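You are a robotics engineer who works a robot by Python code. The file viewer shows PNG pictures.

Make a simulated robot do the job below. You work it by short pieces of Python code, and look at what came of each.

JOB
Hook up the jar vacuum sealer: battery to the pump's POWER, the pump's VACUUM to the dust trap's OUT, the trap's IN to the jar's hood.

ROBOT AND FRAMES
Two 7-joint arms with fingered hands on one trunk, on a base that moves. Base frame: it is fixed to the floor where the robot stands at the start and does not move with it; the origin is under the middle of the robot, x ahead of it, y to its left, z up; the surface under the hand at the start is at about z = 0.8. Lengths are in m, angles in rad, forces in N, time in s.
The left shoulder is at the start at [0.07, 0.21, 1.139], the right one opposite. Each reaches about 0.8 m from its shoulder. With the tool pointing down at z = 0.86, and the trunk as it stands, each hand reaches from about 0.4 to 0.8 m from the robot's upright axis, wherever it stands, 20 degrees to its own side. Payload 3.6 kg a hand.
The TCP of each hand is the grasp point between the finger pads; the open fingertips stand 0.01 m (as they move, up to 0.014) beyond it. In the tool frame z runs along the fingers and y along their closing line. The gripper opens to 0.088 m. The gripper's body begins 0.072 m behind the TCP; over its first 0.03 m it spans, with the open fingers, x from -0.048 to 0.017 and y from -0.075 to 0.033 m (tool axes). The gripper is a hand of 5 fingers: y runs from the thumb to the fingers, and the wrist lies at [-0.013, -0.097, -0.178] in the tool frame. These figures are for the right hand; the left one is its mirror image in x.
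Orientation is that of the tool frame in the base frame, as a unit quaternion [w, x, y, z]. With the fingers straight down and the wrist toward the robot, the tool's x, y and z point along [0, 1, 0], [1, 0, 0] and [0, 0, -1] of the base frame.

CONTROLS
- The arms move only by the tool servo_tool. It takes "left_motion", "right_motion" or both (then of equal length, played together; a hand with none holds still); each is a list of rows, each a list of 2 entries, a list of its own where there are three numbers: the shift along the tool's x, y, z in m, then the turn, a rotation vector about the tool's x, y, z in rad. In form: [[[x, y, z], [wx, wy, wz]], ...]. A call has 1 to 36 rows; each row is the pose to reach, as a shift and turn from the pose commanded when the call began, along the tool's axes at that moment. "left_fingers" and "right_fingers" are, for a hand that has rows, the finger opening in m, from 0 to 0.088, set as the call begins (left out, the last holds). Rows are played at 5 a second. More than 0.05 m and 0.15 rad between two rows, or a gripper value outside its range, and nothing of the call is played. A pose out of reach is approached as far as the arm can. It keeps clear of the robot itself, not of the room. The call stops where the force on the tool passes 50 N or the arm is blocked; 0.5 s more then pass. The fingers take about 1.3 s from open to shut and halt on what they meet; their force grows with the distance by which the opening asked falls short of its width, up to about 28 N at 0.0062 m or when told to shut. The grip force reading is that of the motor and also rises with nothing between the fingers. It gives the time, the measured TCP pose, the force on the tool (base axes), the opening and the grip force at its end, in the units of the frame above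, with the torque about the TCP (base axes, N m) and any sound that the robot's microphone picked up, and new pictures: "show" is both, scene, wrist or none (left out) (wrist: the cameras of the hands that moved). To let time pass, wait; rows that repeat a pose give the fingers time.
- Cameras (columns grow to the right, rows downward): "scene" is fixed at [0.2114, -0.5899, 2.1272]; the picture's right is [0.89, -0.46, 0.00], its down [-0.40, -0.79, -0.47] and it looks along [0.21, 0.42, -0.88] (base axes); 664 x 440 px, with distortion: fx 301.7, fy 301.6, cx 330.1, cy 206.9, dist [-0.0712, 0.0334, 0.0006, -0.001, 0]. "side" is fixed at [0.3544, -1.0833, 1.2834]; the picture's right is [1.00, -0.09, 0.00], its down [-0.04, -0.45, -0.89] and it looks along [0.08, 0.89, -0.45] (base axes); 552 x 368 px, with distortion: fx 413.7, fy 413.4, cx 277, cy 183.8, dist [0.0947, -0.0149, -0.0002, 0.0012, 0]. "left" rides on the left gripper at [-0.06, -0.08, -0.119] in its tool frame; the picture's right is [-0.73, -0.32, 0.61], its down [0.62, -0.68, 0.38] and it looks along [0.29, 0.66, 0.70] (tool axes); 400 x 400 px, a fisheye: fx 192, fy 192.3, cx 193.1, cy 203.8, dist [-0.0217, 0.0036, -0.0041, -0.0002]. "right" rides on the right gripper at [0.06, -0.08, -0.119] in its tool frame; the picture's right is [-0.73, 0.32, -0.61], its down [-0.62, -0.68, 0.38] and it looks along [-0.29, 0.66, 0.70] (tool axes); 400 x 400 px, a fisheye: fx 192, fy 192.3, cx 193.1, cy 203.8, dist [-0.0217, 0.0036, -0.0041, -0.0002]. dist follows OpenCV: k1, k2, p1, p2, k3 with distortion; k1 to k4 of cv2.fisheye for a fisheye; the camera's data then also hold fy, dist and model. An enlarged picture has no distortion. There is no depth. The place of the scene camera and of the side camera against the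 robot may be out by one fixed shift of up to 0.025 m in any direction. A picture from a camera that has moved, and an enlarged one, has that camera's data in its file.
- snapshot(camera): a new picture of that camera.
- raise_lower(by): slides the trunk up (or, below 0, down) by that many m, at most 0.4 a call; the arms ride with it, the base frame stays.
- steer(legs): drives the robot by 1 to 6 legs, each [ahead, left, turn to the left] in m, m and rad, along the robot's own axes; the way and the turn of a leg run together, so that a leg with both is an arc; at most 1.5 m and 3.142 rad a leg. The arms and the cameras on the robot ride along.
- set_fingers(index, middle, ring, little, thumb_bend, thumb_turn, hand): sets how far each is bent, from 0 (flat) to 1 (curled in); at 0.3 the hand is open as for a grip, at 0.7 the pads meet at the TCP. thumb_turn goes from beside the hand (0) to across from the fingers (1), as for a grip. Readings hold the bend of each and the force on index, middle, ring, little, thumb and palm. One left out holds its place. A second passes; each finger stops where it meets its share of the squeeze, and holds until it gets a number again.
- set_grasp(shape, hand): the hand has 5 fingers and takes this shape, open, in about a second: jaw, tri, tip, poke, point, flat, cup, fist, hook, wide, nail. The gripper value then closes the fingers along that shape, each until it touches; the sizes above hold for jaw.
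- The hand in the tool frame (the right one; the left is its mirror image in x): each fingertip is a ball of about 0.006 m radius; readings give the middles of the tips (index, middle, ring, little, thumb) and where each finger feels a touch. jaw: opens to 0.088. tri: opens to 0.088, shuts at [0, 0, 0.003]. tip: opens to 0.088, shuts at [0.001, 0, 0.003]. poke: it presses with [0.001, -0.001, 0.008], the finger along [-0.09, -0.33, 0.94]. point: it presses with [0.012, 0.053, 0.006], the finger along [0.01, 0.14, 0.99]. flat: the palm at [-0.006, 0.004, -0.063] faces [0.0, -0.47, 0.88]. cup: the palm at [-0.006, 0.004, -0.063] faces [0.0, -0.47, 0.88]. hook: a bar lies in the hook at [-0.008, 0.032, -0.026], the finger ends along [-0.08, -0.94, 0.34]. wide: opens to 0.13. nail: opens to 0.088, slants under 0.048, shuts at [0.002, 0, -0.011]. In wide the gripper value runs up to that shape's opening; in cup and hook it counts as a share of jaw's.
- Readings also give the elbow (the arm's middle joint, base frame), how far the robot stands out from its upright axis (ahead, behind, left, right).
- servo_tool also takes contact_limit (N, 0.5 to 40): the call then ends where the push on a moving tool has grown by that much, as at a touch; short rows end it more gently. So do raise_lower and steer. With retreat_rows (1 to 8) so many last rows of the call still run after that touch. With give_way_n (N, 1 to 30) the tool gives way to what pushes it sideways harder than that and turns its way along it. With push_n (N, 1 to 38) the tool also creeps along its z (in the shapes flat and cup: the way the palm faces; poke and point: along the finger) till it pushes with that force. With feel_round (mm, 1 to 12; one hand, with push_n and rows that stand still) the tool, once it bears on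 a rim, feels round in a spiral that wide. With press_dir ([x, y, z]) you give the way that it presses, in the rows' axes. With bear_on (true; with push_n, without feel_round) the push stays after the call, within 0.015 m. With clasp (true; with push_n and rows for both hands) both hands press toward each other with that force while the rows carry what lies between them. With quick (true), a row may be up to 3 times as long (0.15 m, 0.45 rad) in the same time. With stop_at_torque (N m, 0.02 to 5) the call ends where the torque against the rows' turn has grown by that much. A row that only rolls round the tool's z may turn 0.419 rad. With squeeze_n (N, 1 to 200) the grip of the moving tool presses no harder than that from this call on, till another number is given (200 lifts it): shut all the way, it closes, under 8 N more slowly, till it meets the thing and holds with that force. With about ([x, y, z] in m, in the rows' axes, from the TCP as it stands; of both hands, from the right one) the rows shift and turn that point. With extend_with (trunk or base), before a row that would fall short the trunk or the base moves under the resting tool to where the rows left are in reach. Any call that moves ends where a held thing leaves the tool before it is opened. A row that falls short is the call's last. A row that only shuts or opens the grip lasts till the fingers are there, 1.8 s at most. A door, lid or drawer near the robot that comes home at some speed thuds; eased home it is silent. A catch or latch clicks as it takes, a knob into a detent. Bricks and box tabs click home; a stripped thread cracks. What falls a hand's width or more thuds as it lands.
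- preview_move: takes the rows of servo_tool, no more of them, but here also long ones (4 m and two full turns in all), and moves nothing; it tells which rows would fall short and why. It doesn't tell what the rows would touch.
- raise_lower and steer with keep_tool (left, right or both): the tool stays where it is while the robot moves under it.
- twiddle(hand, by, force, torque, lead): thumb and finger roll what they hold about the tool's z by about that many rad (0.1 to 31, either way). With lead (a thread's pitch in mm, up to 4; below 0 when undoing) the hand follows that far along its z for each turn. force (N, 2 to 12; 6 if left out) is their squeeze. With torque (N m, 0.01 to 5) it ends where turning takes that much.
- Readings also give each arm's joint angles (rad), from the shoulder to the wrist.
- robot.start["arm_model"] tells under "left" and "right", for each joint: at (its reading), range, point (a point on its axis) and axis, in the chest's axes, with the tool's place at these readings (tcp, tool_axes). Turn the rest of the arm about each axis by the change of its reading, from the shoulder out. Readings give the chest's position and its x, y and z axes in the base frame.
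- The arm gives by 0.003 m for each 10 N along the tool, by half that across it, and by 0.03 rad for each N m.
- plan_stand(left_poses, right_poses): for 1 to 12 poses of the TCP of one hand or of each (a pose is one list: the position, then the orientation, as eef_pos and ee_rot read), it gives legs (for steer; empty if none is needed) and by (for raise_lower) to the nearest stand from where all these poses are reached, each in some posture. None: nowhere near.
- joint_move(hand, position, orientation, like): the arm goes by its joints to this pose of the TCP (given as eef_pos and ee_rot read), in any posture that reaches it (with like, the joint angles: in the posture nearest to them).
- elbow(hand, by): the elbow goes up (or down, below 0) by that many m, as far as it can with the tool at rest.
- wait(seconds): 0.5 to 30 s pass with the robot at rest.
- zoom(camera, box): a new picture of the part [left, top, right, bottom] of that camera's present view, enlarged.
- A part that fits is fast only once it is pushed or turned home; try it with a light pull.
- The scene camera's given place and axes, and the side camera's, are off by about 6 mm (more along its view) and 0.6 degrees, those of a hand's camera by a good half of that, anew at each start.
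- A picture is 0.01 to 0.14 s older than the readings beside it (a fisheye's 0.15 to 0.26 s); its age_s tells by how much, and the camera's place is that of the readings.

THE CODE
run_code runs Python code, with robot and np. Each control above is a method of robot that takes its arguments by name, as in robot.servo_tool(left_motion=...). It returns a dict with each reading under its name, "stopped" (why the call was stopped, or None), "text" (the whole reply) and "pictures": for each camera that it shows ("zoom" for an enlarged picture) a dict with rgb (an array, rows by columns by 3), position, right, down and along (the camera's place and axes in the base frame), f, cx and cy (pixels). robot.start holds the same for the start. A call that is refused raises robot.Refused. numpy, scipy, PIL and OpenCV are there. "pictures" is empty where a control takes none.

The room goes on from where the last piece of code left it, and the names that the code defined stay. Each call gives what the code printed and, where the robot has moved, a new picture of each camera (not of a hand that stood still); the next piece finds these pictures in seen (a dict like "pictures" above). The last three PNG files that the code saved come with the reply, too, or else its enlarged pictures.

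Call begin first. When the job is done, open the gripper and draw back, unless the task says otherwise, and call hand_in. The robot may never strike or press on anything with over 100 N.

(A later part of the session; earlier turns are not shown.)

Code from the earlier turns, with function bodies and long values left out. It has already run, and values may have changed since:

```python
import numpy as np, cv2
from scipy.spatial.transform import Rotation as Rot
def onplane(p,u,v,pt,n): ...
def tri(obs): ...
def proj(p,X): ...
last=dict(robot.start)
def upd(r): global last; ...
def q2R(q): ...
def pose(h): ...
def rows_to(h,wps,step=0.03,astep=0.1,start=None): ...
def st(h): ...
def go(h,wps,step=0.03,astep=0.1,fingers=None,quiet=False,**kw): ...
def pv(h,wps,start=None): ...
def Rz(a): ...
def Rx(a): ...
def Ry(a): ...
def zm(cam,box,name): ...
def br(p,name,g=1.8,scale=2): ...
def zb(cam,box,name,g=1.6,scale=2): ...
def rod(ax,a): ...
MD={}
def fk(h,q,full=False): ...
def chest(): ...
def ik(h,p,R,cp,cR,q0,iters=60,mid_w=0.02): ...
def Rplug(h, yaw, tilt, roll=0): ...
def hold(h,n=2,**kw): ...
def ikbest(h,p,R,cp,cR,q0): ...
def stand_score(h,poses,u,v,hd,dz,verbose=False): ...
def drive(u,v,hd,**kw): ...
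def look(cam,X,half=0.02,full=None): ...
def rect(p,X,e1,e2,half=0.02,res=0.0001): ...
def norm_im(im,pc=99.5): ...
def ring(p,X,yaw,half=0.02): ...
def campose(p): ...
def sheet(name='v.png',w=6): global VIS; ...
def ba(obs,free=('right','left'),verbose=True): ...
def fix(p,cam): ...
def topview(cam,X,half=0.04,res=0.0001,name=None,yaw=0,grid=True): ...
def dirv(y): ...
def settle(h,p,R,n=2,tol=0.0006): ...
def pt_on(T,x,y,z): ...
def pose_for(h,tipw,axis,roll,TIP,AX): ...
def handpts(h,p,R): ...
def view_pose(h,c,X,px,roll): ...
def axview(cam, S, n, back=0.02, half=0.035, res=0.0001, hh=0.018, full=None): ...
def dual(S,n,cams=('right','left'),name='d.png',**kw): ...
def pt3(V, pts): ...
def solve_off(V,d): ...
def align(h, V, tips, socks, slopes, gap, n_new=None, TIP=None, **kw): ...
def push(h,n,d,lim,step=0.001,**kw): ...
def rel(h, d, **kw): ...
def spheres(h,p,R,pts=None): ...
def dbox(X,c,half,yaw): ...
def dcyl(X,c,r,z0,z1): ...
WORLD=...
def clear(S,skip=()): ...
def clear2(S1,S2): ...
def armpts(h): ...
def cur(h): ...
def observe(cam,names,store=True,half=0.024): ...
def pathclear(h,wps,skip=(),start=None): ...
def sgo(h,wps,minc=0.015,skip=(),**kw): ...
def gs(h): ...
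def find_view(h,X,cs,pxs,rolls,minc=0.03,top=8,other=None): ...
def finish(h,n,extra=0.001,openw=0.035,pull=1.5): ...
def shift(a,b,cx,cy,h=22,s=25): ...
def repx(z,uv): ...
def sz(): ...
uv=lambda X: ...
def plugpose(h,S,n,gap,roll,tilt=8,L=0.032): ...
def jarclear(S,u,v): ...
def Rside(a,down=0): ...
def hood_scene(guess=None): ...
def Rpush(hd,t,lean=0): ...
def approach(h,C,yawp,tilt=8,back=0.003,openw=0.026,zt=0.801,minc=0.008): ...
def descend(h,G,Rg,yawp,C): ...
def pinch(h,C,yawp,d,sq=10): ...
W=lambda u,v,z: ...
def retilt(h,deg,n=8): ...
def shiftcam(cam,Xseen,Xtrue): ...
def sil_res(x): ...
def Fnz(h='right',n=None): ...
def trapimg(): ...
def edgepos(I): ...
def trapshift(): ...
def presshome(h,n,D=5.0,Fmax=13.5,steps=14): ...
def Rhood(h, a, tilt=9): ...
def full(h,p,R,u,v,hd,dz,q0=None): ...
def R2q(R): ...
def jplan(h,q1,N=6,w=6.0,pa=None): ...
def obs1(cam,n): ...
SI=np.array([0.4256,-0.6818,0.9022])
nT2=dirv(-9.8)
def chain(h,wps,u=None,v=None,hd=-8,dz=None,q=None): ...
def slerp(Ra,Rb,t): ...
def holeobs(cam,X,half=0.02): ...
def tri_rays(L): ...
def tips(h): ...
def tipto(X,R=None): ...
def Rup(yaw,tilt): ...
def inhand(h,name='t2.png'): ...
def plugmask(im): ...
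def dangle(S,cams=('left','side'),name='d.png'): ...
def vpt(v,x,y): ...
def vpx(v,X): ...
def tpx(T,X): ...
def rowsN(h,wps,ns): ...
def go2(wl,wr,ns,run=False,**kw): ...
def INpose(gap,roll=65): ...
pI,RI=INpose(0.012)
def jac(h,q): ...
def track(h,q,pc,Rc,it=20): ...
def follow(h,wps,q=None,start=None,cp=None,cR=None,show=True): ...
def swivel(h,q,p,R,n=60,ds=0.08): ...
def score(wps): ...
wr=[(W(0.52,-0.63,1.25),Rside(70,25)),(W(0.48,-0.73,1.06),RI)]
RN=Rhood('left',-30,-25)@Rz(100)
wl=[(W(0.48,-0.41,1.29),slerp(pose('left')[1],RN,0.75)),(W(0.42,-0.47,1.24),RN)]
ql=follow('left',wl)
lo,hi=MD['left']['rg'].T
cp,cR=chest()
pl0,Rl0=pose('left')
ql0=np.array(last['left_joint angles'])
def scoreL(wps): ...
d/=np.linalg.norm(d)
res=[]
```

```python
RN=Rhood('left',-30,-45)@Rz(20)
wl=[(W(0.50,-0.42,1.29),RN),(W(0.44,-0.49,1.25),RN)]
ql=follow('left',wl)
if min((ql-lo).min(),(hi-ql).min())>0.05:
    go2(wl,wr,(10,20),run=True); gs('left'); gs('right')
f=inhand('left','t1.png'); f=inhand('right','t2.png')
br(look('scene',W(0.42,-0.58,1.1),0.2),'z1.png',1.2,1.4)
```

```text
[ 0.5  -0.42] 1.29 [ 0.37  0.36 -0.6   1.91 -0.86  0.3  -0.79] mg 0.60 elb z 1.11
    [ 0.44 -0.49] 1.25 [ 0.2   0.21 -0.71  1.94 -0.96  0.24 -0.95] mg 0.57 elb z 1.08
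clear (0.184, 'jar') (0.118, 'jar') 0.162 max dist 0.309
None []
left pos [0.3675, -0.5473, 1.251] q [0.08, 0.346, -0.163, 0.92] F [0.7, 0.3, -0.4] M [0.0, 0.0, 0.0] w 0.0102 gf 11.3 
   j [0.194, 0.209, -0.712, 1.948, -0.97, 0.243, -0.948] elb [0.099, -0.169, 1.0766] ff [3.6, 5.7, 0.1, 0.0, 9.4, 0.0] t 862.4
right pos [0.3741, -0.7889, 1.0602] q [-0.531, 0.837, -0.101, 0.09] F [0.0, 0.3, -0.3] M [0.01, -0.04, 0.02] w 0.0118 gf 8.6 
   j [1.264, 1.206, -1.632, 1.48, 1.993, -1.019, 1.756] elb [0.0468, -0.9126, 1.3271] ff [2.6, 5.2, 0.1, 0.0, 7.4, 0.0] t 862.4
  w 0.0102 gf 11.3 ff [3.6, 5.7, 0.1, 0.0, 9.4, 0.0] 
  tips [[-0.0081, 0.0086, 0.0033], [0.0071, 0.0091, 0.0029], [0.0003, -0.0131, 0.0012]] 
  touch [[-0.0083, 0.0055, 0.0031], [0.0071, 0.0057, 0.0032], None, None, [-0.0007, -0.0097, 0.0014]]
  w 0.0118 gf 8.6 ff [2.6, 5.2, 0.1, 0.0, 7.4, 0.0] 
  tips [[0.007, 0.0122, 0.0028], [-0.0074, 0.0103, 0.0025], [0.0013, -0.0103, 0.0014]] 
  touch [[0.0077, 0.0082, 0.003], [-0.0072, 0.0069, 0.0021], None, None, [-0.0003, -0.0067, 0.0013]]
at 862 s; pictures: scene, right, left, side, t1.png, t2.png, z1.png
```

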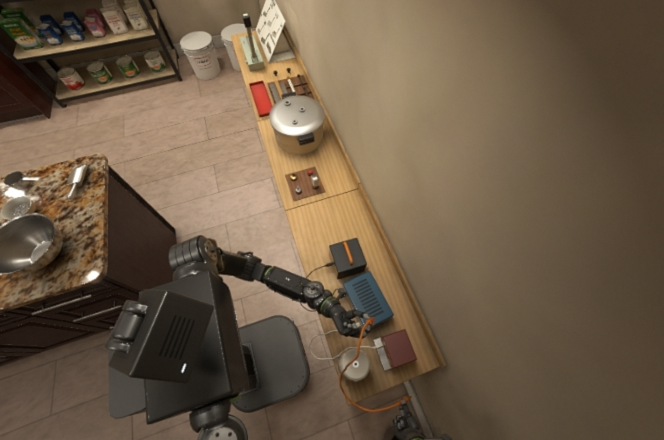

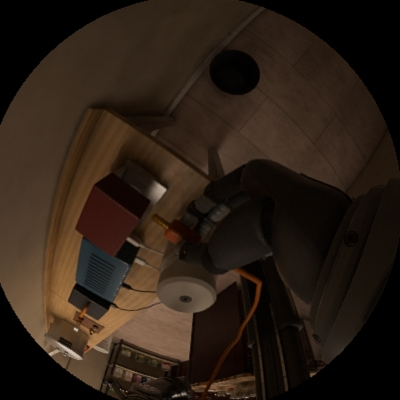

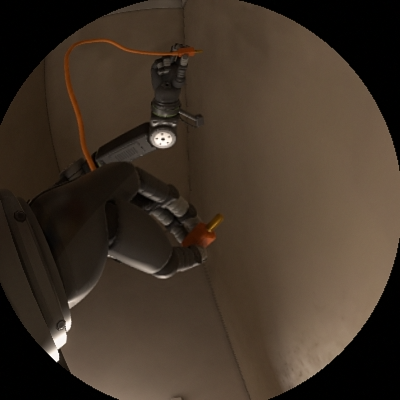

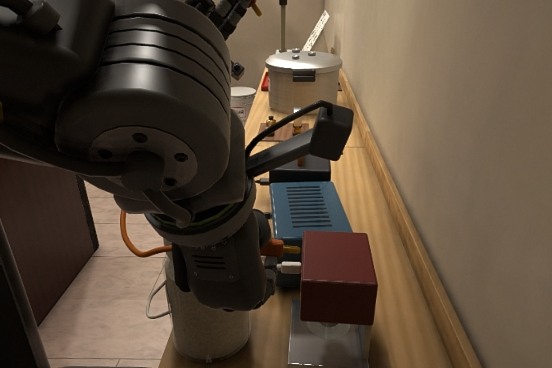

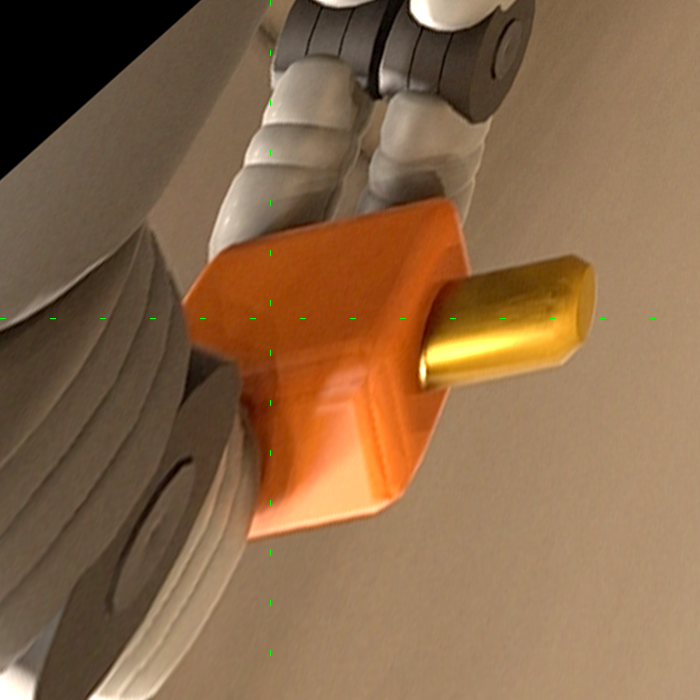

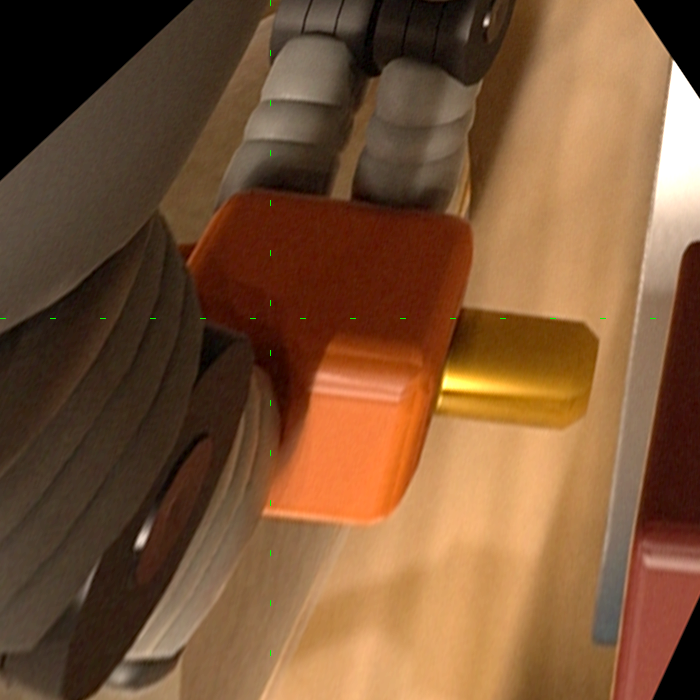

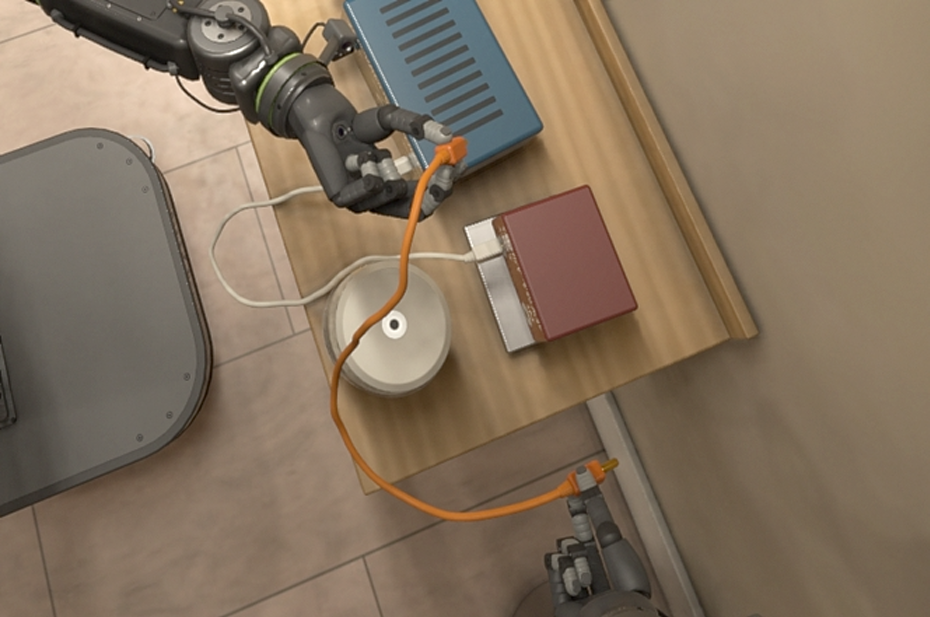

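```python
wr=[(W(0.475,-0.725,0.97),RI),(pI-0.04*RI[:,2]+[0,0,0.005],RI),(pI,RI)]
wl=[(W(0.42,-0.52,1.22),RN),(W(0.405,-0.535,1.20),RN),(W(0.40,-0.54,1.195),RN)]
go2(wl,wr,(6,7,6),run=True); upd(robot.wait(seconds=0.5)); gs('left'); gs('right')
f=inhand('left','t1.png')
br(look('scene',W(0.42,-0.60,1.0),0.16),'z1.png',1.2,1.4)
V=dual(SI,nT2,cams=('right','side','scene'),half=0.04,back=0.024)
```

```text
clear (0.116, 'jar') (0.013, 'jar') 0.142 max dist 0.328
None []
left pos [0.3227, -0.5902, 1.1933] q [0.08, 0.346, -0.163, 0.92] F [0.4, 0.2, 0.0] M [0.02, 0.01, 0.0] w 0.0103 gf 11.2 
   j [-0.012, 0.014, -0.691, 1.82, -0.988, 0.401, -1.21] elb [0.0292, -0.2203, 1.0617] ff [4.0, 5.5, 0.1, 0.0, 9.2, 0.1] t 867.8
right pos [0.3824, -0.6758, 0.9032] q [-0.53, 0.837, -0.1, 0.09] F [0.0, -0.3, -0.3] M [0.0, 0.06, 0.03] w 0.0118 gf 8.9 
   j [1.012, 0.862, -1.731, 1.323, 1.894, -0.644, 1.847] elb [0.109, -0.8542, 1.2496] ff [2.4, 5.2, 0.0, 0.1, 7.3, 0.0] t 867.8
  w 0.0103 gf 10.9 ff [3.9, 5.5, 0.0, 0.0, 9.2, 0.1] 
  tips [[-0.0066, 0.0096, 0.0032], [0.0071, 0.0091, 0.0029], [-0.0001, -0.012, 0.0024]] 
  touch [[-0.0073, 0.0059, 0.0025], [0.0063, 0.0061, 0.0034], None, None, [0.0, -0.0078, 0.0026]]
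  w 0.0118 gf 8.1 ff [2.3, 5.3, 0.0, 0.0, 7.3, 0.0] 
  tips [[0.0069, 0.0117, 0.0039], [-0.0061, 0.0099, 0.002], [0.0013, -0.0103, 0.0014]] 
  touch [[0.0086, 0.0079, 0.0024], [-0.0065, 0.0062, 0.0022], None, None, [0.0, -0.007, 0.0026]]
e2 [-0.1438 -0.8324 -0.5351] socket px 640 179
e2 [-0.1138 -0.6589 -0.7436] socket px 640 179
e2 [-0.1701 -0.9845  0.0424] socket px 640 179
at 871 s; pictures: scene, right, left, side, t1.png, z1.png, d.png
```

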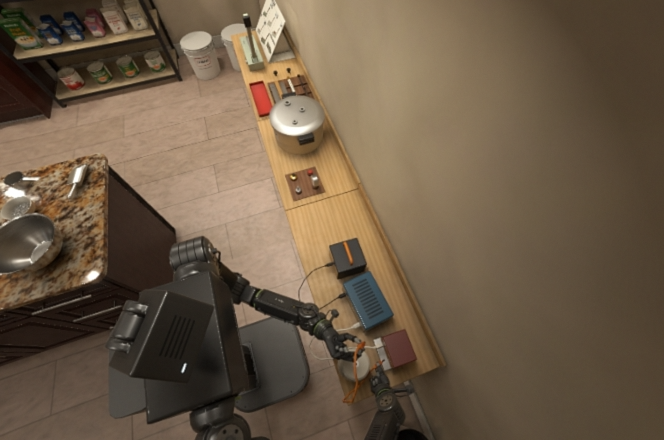

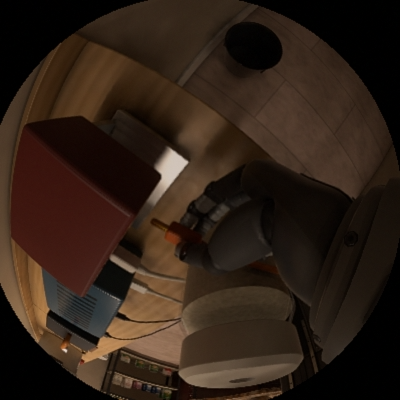

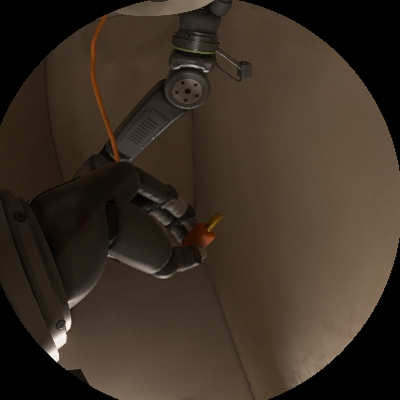

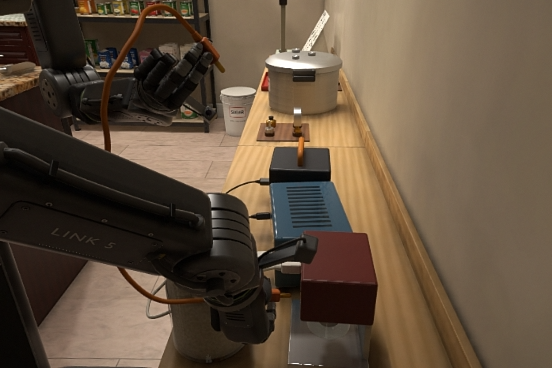

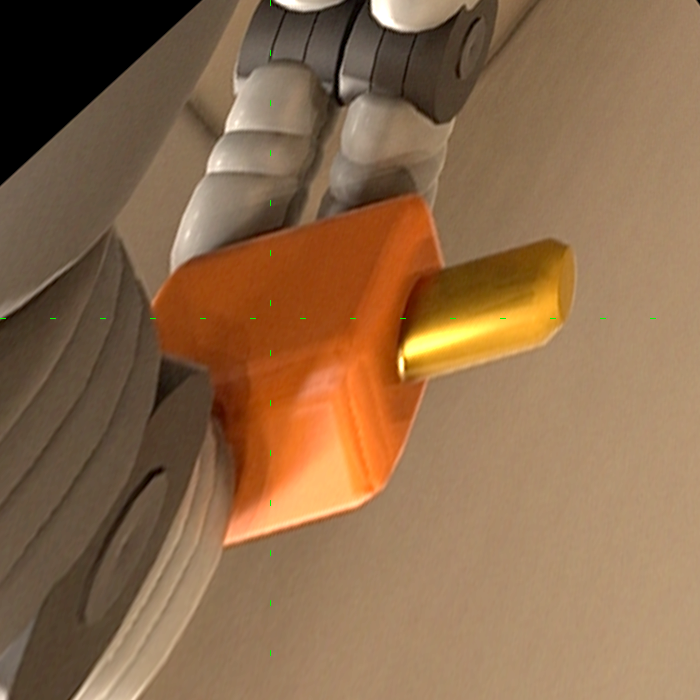

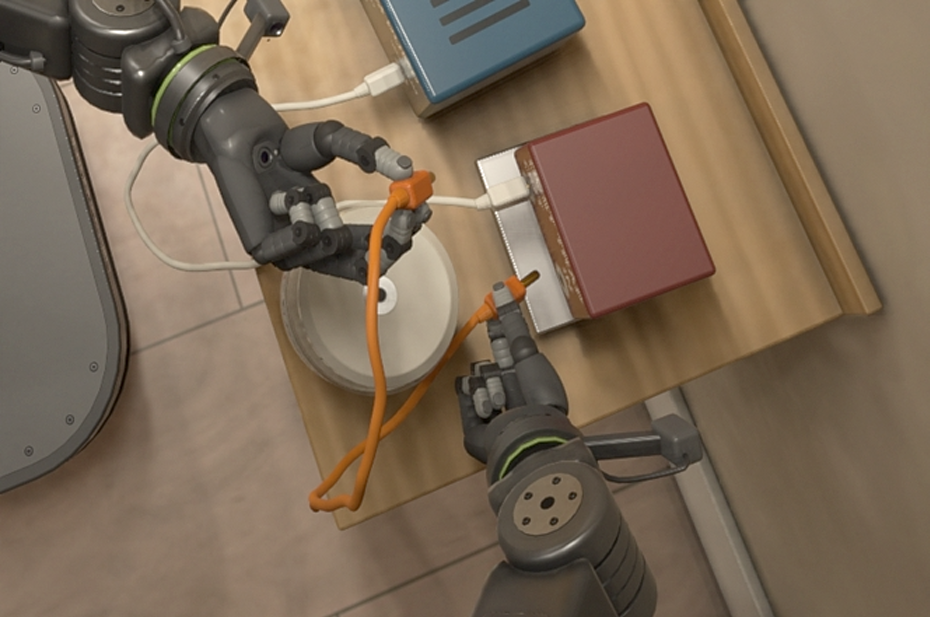

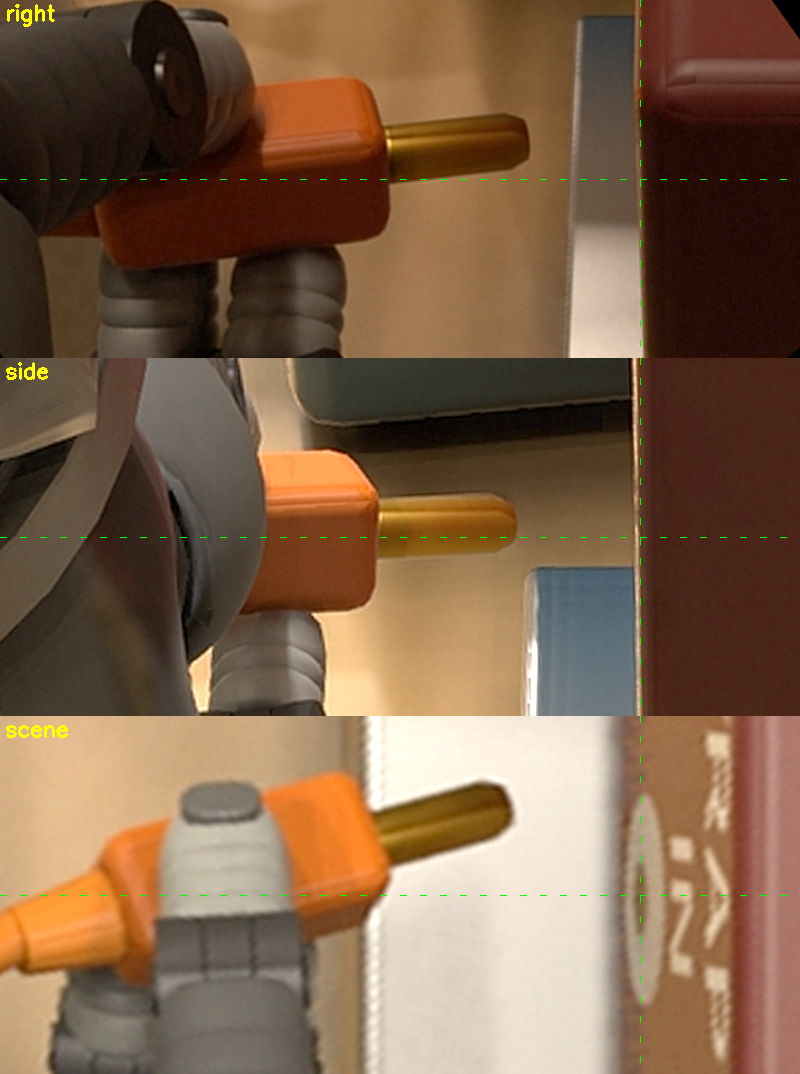

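```python
def align_plan(h,V,tips,socks,slopes,gap,n2):
    n=V[0]['n']; T=pt3(V,tips); S=pt3(V,socks); a=n+solve_off(V,slopes); a/=np.linalg.norm(a)
    p,R=pose(h); v=np.cross(a,n2); dR=Rot.from_rotvec(v/np.linalg.norm(v)*np.arcsin(np.linalg.norm(v))).as_matrix(); tipT=R.T@(T-p); R2_=dR@R
    p2=S-gap*n2-R2_@tipT; print('tipT',tipT,'axT',R.T@a,'clear',clear(spheres(h,p2,R2_)),clear(spheres(h,p2,R2_),('trap',))); return p2,R2_
p2,R2_=align_plan('right',[V[1],V[2]],[(516,165),(513,447)],[(638,179),(643,542)],(-0.027,-0.28),0.005,nT2)
assert clear(spheres('right',p2,R2_))[0]>0.004
go('right',(p2,R2_),step=0.006,astep=0.05); upd(robot.wait(seconds=0.5))
V=dual(SI,nT2,cams=('right','side','scene'),half=0.04,back=0.024); gs('right')
```

```text
tipT [0.0299 0.0017 0.0154] axT [0.9078 0.0693 0.4136] clear (0.004, 'jar') (0.004, 'jar')
Traceback (most recent call last):
  File "code179", line 6, in <module>
    assert clear(spheres('right',p2,R2_))[0]>0.004
           ^^^^^^^^^^^^^^^^^^^^^^^^^^^^^^^^^^^^^^^
AssertionError
at 871 s; pictures: none, as the robot has not moved
```

```python
tipT=np.array([0.0299,0.0017,0.0154]); Sx=pt3([V[1],V[2]],[(638,179),(643,542)])
for ro in (-10,0,10,20,30):
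    row=[]
    for part in (0,4):
        R3=Rot.from_rotvec(nT2*np.radians(ro)).as_matrix()@R2_@Ry(-part) ; p3=Sx-0.004*nT2-R3@tipT
        S=spheres('right',p3,R3); d=WORLD['jar'](S[:,:3])-S[:,3]; row.append((part,np.sort(d)[:2].round(3),np.argsort(d)[:2],(R3@np.array([0.9078,0.0693,0.4136])).round(3)))
    print(ro,row)
```

```text
-10 [(0, array([-0.008, -0.002]), array([15, 16]), array([ 0.985, -0.17 , -0.   ])), (4, array([-0.001,  0.005]), array([15, 16]), array([ 0.993, -0.114, -0.041]))]
0 [(0, array([0.004, 0.005]), array([15,  6]), array([ 0.985, -0.17 , -0.   ])), (4, array([0.01 , 0.011]), array([ 6, 15]), array([ 0.994, -0.108, -0.03 ]))]
10 [(0, array([0.003, 0.014]), array([ 6, 15]), array([ 0.985, -0.17 , -0.   ])), (4, array([0.008, 0.02 ]), array([6, 5]), array([ 0.994, -0.104, -0.019]))]
20 [(0, array([0.   , 0.013]), array([6, 9]), array([ 0.985, -0.17 , -0.   ])), (4, array([0.006, 0.017]), array([6, 5]), array([ 0.995, -0.102, -0.007]))]
30 [(0, array([-0.002,  0.009]), array([6, 9]), array([ 0.985, -0.17 , -0.   ])), (4, array([0.003, 0.014]), array([6, 5]), array([ 0.995, -0.101,  0.005]))]
at 871 s; pictures: none, as the robot has not moved
```

```python
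R3=Rot.from_rotvec(nT2*np.radians(7)).as_matrix()@R2_@Ry(-1.5); p3=Sx-0.004*nT2-R3@tipT
print(clear(spheres('right',p3,R3)))
go('right',(p3,R3),step=0.006,astep=0.05); upd(robot.wait(seconds=0.5))
V=dual(SI,nT2,cams=('right','side','scene'),half=0.04,back=0.024); gs('right')
```

```text
(0.006, 'jar')
right pos [0.3869, -0.6776, 0.9035] q [-0.561, 0.779, -0.155, 0.231] F [0.2, -2.1, 0.1] M [0.03, 0.02, -0.03] w 0.0128 gf 8.2 
   j [0.913, 0.937, -1.735, 1.442, 1.881, -0.248, 1.963] elb [0.0814, -0.8661, 1.2392] ff [2.5, 4.6, 0.1, 0.0, 6.9, 0.0] t 873.6
e2 [-0.1294 -0.7489 -0.6499] socket px 640 179
e2 [-0.1138 -0.6589 -0.7436] socket px 640 179
e2 [-0.1701 -0.9845  0.0424] socket px 640 179
  w 0.0128 gf 8.5 ff [2.4, 4.6, 0.0, 0.0, 6.9, 0.0] 
  tips [[0.0067, 0.0119, 0.003], [-0.0061, 0.0099, 0.002], [0.0011, -0.0123, 0.0018]] 
  touch [[0.0079, 0.0079, 0.003], [-0.0063, 0.0057, 0.0021], None, None, [-0.0001, -0.0071, 0.0019]]
at 874 s; pictures: scene, right, side, d.png
```

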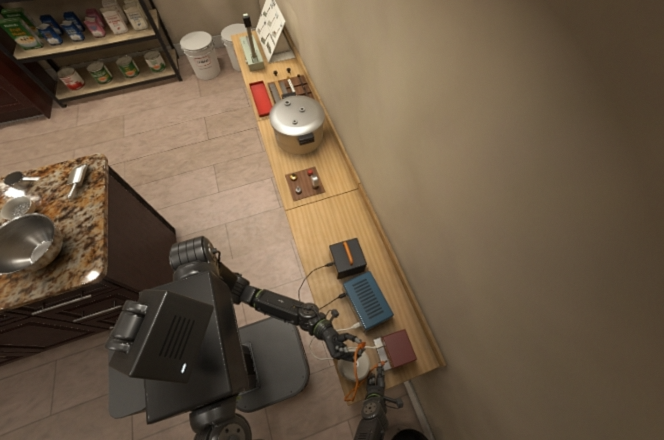

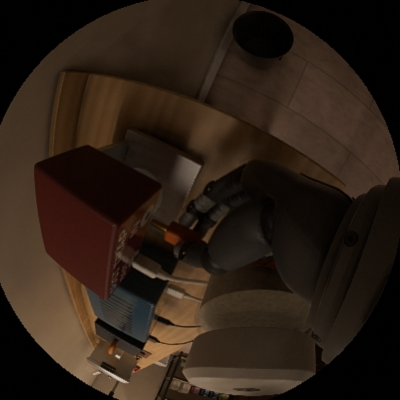

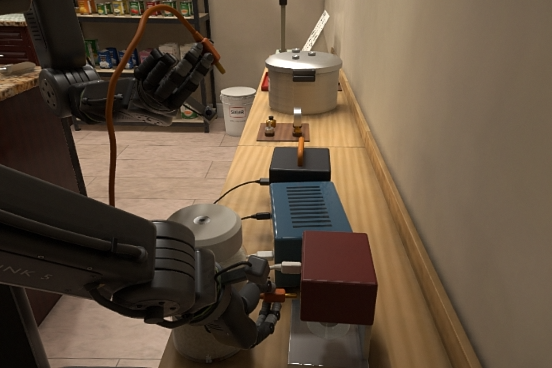

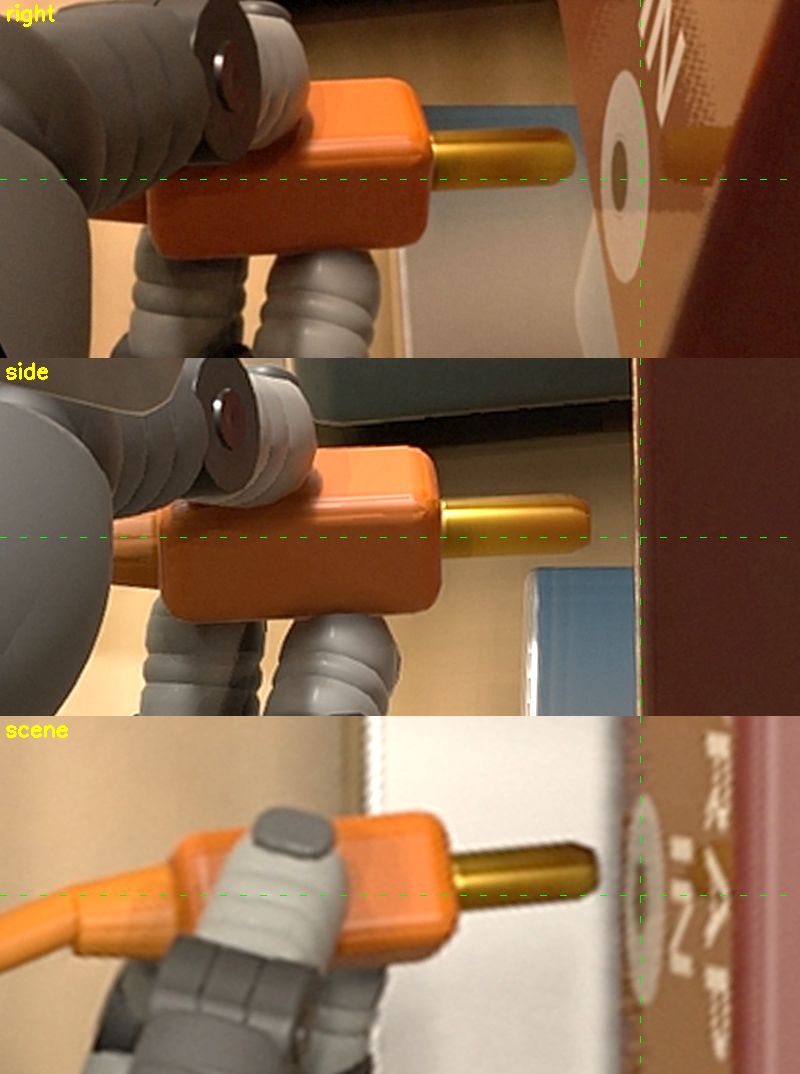

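```python
vT2=np.cross([0,0,1],nT2)
rel('right',-0.0031*vT2+0.0015*nT2+np.array([0,0,0.0003]),rest=4); print(last.get('right_mean force'))
V=dual(SI,nT2,cams=('right','side','scene'),half=0.04,back=0.024)
```

```text
rel moved [ 0.0023 -0.0039 -0.0007] F [-0.2, 1.0, -0.1] None []
[0.11, -0.5, -0.22]
e2 [-0.1281 -0.7414 -0.6587] socket px 640 179
e2 [-0.1138 -0.6589 -0.7436] socket px 640 179
e2 [-0.1701 -0.9845  0.0424] socket px 640 179
at 876 s; pictures: scene, right, side, d.png
```

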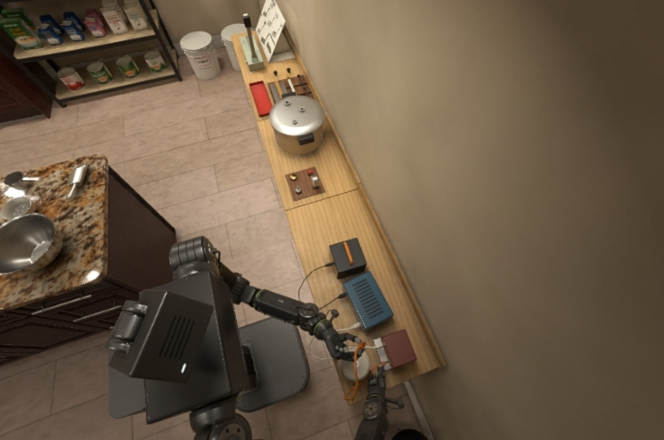

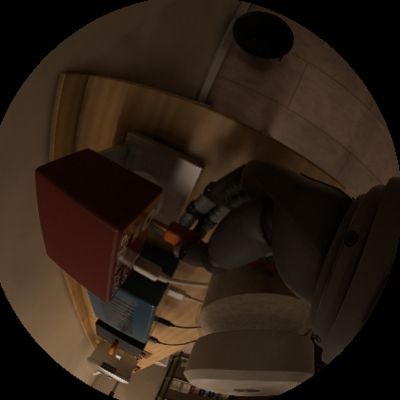

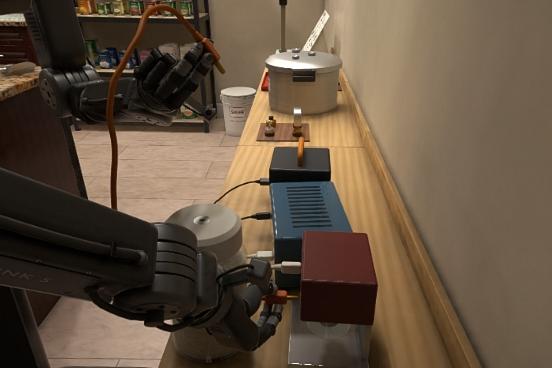

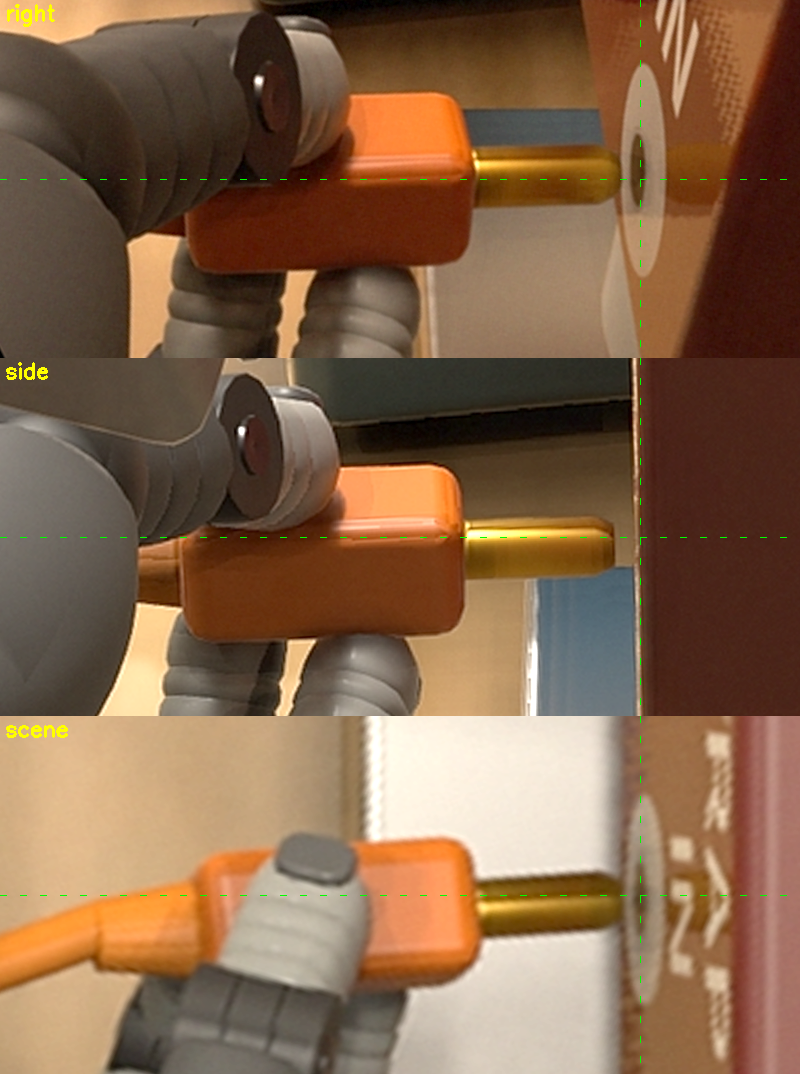

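```python
r=push('right',nT2+np.array([0,0,0.05]),0.011,3.5)
V=dual(SI,nT2,cams=('right','side','scene'),half=0.04,back=0.024); gs('right')
f=inhand('left','t1.png')
```

```text
STOPPED stopped in row 12 (right hand): the force on the tool changed by as much as was asked; the commanded pose now lies on the row's line, as far along as the tool got
moved 0.0075 F [-2.9, -0.1, -1.0] Fn -2.9 M [0.03, 0.0, -0.02] gf 11.5 []
e2 [-0.1268 -0.7341 -0.6671] socket px 640 179
e2 [-0.1138 -0.6589 -0.7436] socket px 640 179
e2 [-0.1701 -0.9845  0.0424] socket px 640 179
  w 0.0118 gf 11.5 ff [5.0, 6.5, 0.1, 0.0, 10.6, 0.0] 
  tips [[0.0079, 0.011, 0.0035], [-0.0083, 0.01, 0.0018], [0.0007, -0.0105, 0.0028]] 
  touch [[0.0077, 0.0069, 0.0039], [-0.0083, 0.0059, 0.002], None, None, [-0.0006, -0.007, 0.0026]]
at 883 s; pictures: scene, right, side, d.png, t1.png
```

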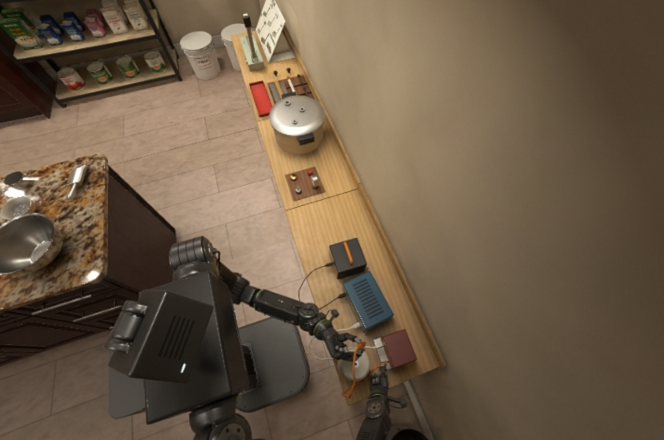

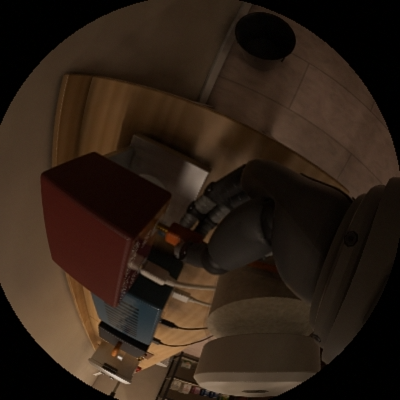

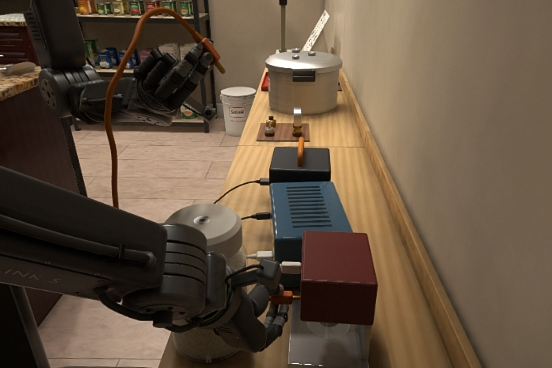

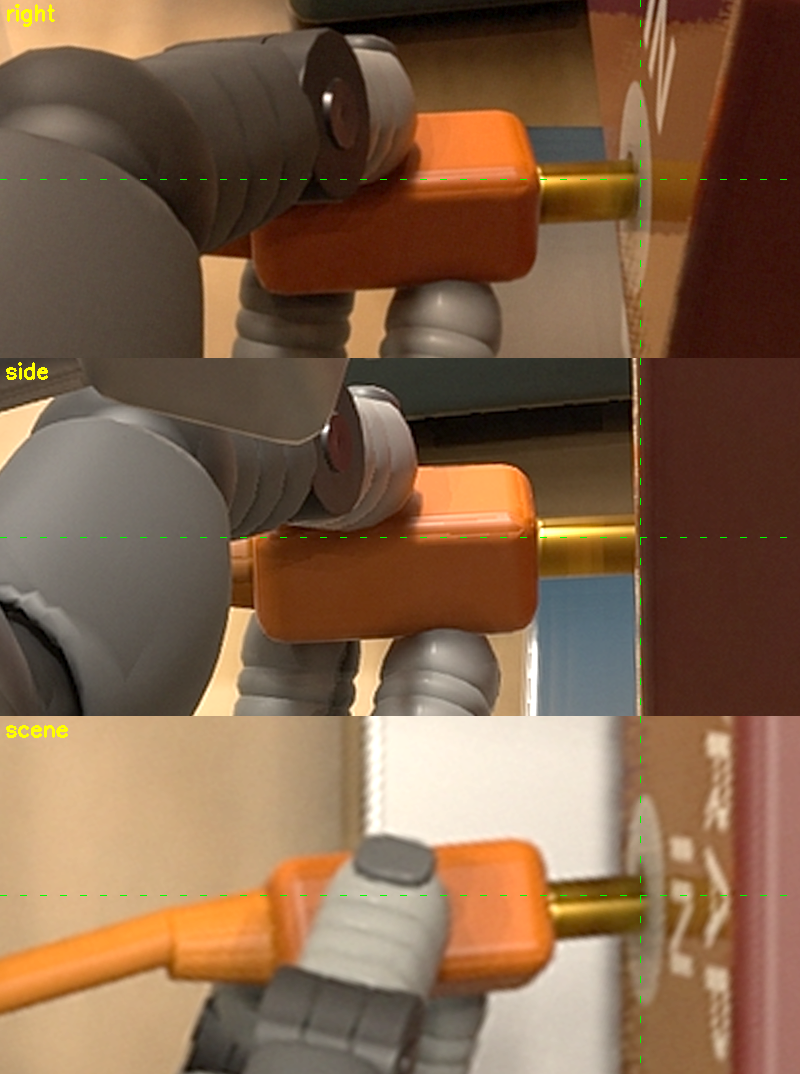

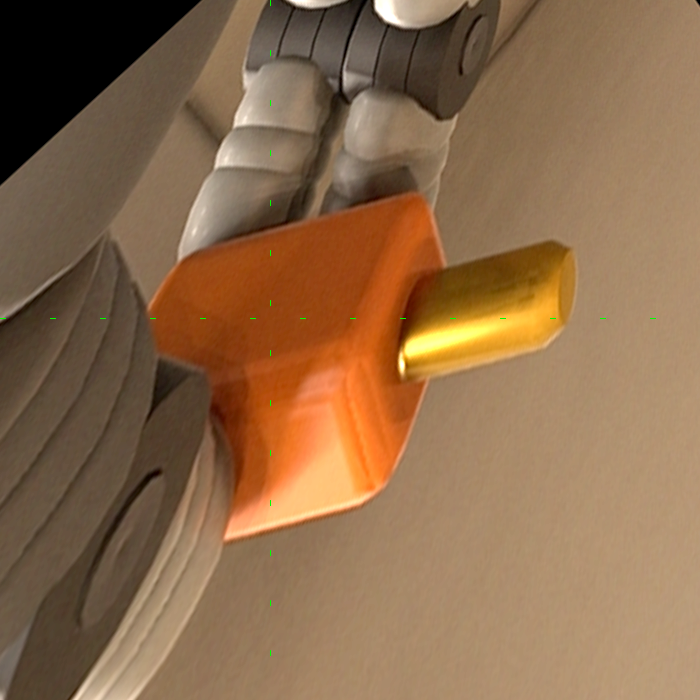

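```python
E0=edgepos(trapimg())
r=push('right',nT2,0.008,3.5,squeeze_n=20,fingers=0.0); print(trapshift(),Fnz('right',nT2))
def presshome2(h,n,D=5.0,Fmax=13.5,steps=14,tmax=2.5):
    for i in range(steps):
        fn,fl,fz=Fnz(h,n)
        dz=-np.clip((D-fz)*0.0004,-0.0006,0.0015); dl=np.clip(fl*0.0003,-0.0006,0.0006)
        dn=0.001 if (fz>D-2.0 or fn>-6.5) else 0.0
        r=rel(h,dn*n+np.array([0,0,dz])+dl*np.cross([0,0,1],n),rest=2,step=0.002)
        ts=trapshift(); fn,fl,fz=Fnz(h,n); print('    Fn %.1f Fl %.1f Fz %.1f trap %.1f mm'%(fn,fl,fz,ts))
        if 'snap' in r['text'] or 'click' in r['text']: print('SNAP'); break
        if ts>tmax or fn<-Fmax or r['stopped']: break
if 'snap' not in r['text']: presshome2('right',nT2)
V=dual(SI,nT2,cams=('right','side','scene'),half=0.04,back=0.024); gs('right')
```

```text
STOPPED stopped in row 5 (right hand): the force on the tool changed by as much as was asked; the commanded pose now lies on the row's line, as far along as the tool got
moved 0.0022 F [-2.1, 0.4, -0.7] Fn -2.1 M [-0.03, 0.04, 0.02] gf 20.5 []
0.01 (np.float64(-2.1374403864817424), np.float64(0.03672321114472769), np.float64(-0.7))
rel moved [-0.0004  0.001  -0.0007] F [-4.5, 0.2, 0.6] None []
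    Fn -4.5 Fl -0.6 Fz 0.6 trap 0.0 mm
rel moved [ 0.0006 -0.0007  0.0002] F [-4.1, 1.1, 3.0] None []
    Fn -4.2 Fl 0.4 Fz 3.0 trap 0.0 mm
rel moved [ 0.0005  0.0004 -0.0015] F [-6.9, 0.3, 2.8] None []
    Fn -6.9 Fl -0.9 Fz 2.8 trap 0.0 mm
rel moved [ 0.0001 -0.0006 -0.0009] F [-5.6, 0.1, 4.2] None []
    Fn -5.5 Fl -0.9 Fz 4.2 trap 0.0 mm
rel moved [ 0.     -0.0007 -0.0017] F [-7.1, 1.6, 6.0] None []
    Fn -7.3 Fl 0.4 Fz 6.0 trap 0.0 mm
rel moved [ 0.0002  0.0004 -0.0003] F [-9.0, 1.2, 3.3] None []
    Fn -9.1 Fl -0.3 Fz 3.3 trap 0.0 mm
rel moved [0.0012 0.0011 0.0015] F [-9.8, 1.2, 3.3] None []
    Fn -9.9 Fl -0.5 Fz 3.3 trap 0.1 mm
rel moved [ 0.0003 -0.0014 -0.0014] F [-10.5, 1.1, 4.1] None []
    Fn -10.5 Fl -0.7 Fz 4.1 trap 0.8 mm
rel moved [0.0016 0.     0.0004] F [-10.9, 1.1, 4.6] None []
    Fn -10.9 Fl -0.8 Fz 4.6 trap 1.8 mm
rel moved [ 0.0016 -0.0009  0.0004] F [-11.1, 1.3, 5.5] None []
    Fn -11.2 Fl -0.6 Fz 5.5 trap 2.7 mm
e2 [-0.1248 -0.7227 -0.6798] socket px 640 179
e2 [-0.1138 -0.6589 -0.7436] socket px 640 179
e2 [-0.1701 -0.9845  0.0424] socket px 640 179
  w 0.0088 gf 19.6 ff [7.3, 9.0, 0.0, 0.0, 22.5, 0.0] 
  tips [[0.0071, 0.0091, 0.0038], [-0.0083, 0.0089, 0.0027], [0.0004, -0.0117, 0.0019]] 
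  touch [[0.0069, 0.0049, 0.0027], [-0.0077, 0.0059, 0.0019], None, None, [0.0004, -0.0073, 0.0021]]
at 905 s; pictures: scene, right, side, d.png
```

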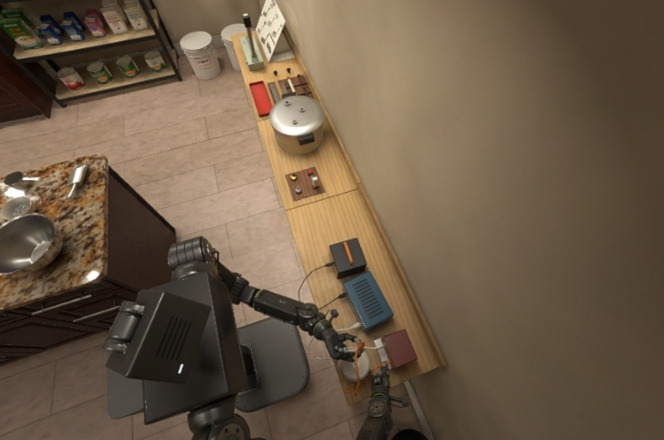

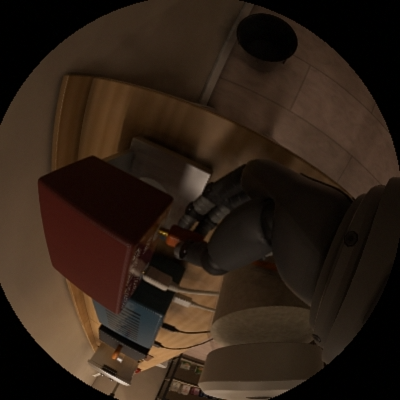

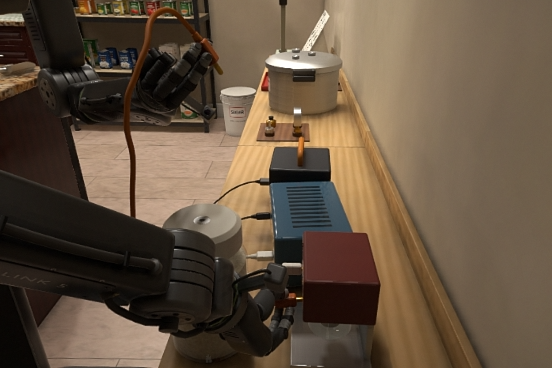

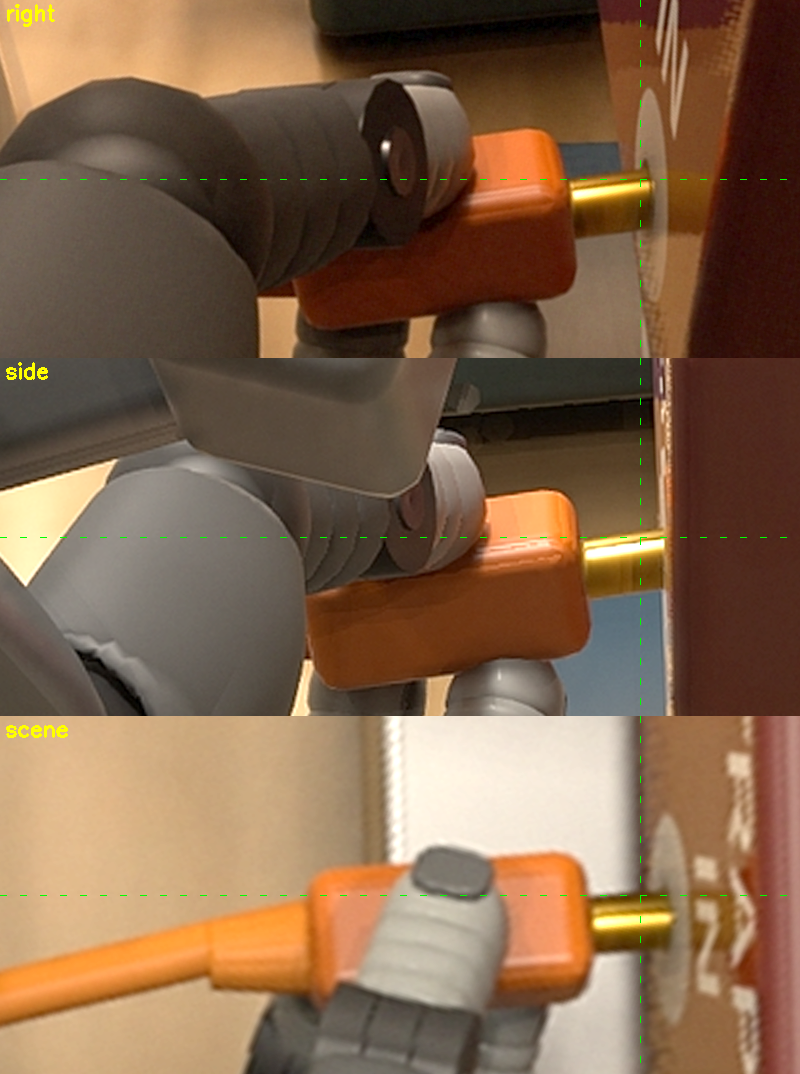

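```python
for i in range(8):
    fn,fl,fz=Fnz('right',nT2)
    if fn>-4.5 and abs(fz)<1.0: break
    rel('right',(-0.001 if fn<-4.5 else 0)*nT2+np.array([0,0,np.clip(fz*0.0005,-0.001,0.002)])+np.clip(fl*0.0003,-0.0006,0.0006)*vT2,rest=2,step=0.002)
print(Fnz('right',nT2),trapshift())
V=dual(SI,nT2,cams=('right','side','scene'),half=0.04,back=0.024); gs('right')
```

```text
rel moved [-0.0013 -0.0004  0.0002] F [-6.6, 0.6, 3.3] None []
rel moved [0.0005 0.001  0.0029] F [-3.4, 2.2, 2.3] None []
rel moved [ 0.0003 -0.0016 -0.0005] F [-3.5, 1.0, 2.4] None []
rel moved [0.0003 0.0011 0.002 ] F [-2.6, -0.4, -0.7] None []
(np.float64(-2.4939767363906613), np.float64(-0.8367078572250807), np.float64(-0.7)) 2.79
e2 [-0.1268 -0.7342 -0.667 ] socket px 640 179
e2 [-0.1138 -0.6589 -0.7436] socket px 640 179
e2 [-0.1701 -0.9845  0.0424] socket px 640 179
  w 0.0096 gf 20.2 ff [9.1, 10.6, 0.0, 0.0, 19.5, 0.0] 
  tips [[0.0073, 0.0106, 0.0031], [-0.008, 0.0087, 0.003], [0.0023, -0.0099, 0.0023]] 
  touch [[0.0074, 0.0079, 0.0033], [-0.007, 0.0061, 0.0019], None, None, [0.0012, -0.0077, 0.0015]]
at 916 s; pictures: scene, right, side, d.png
```

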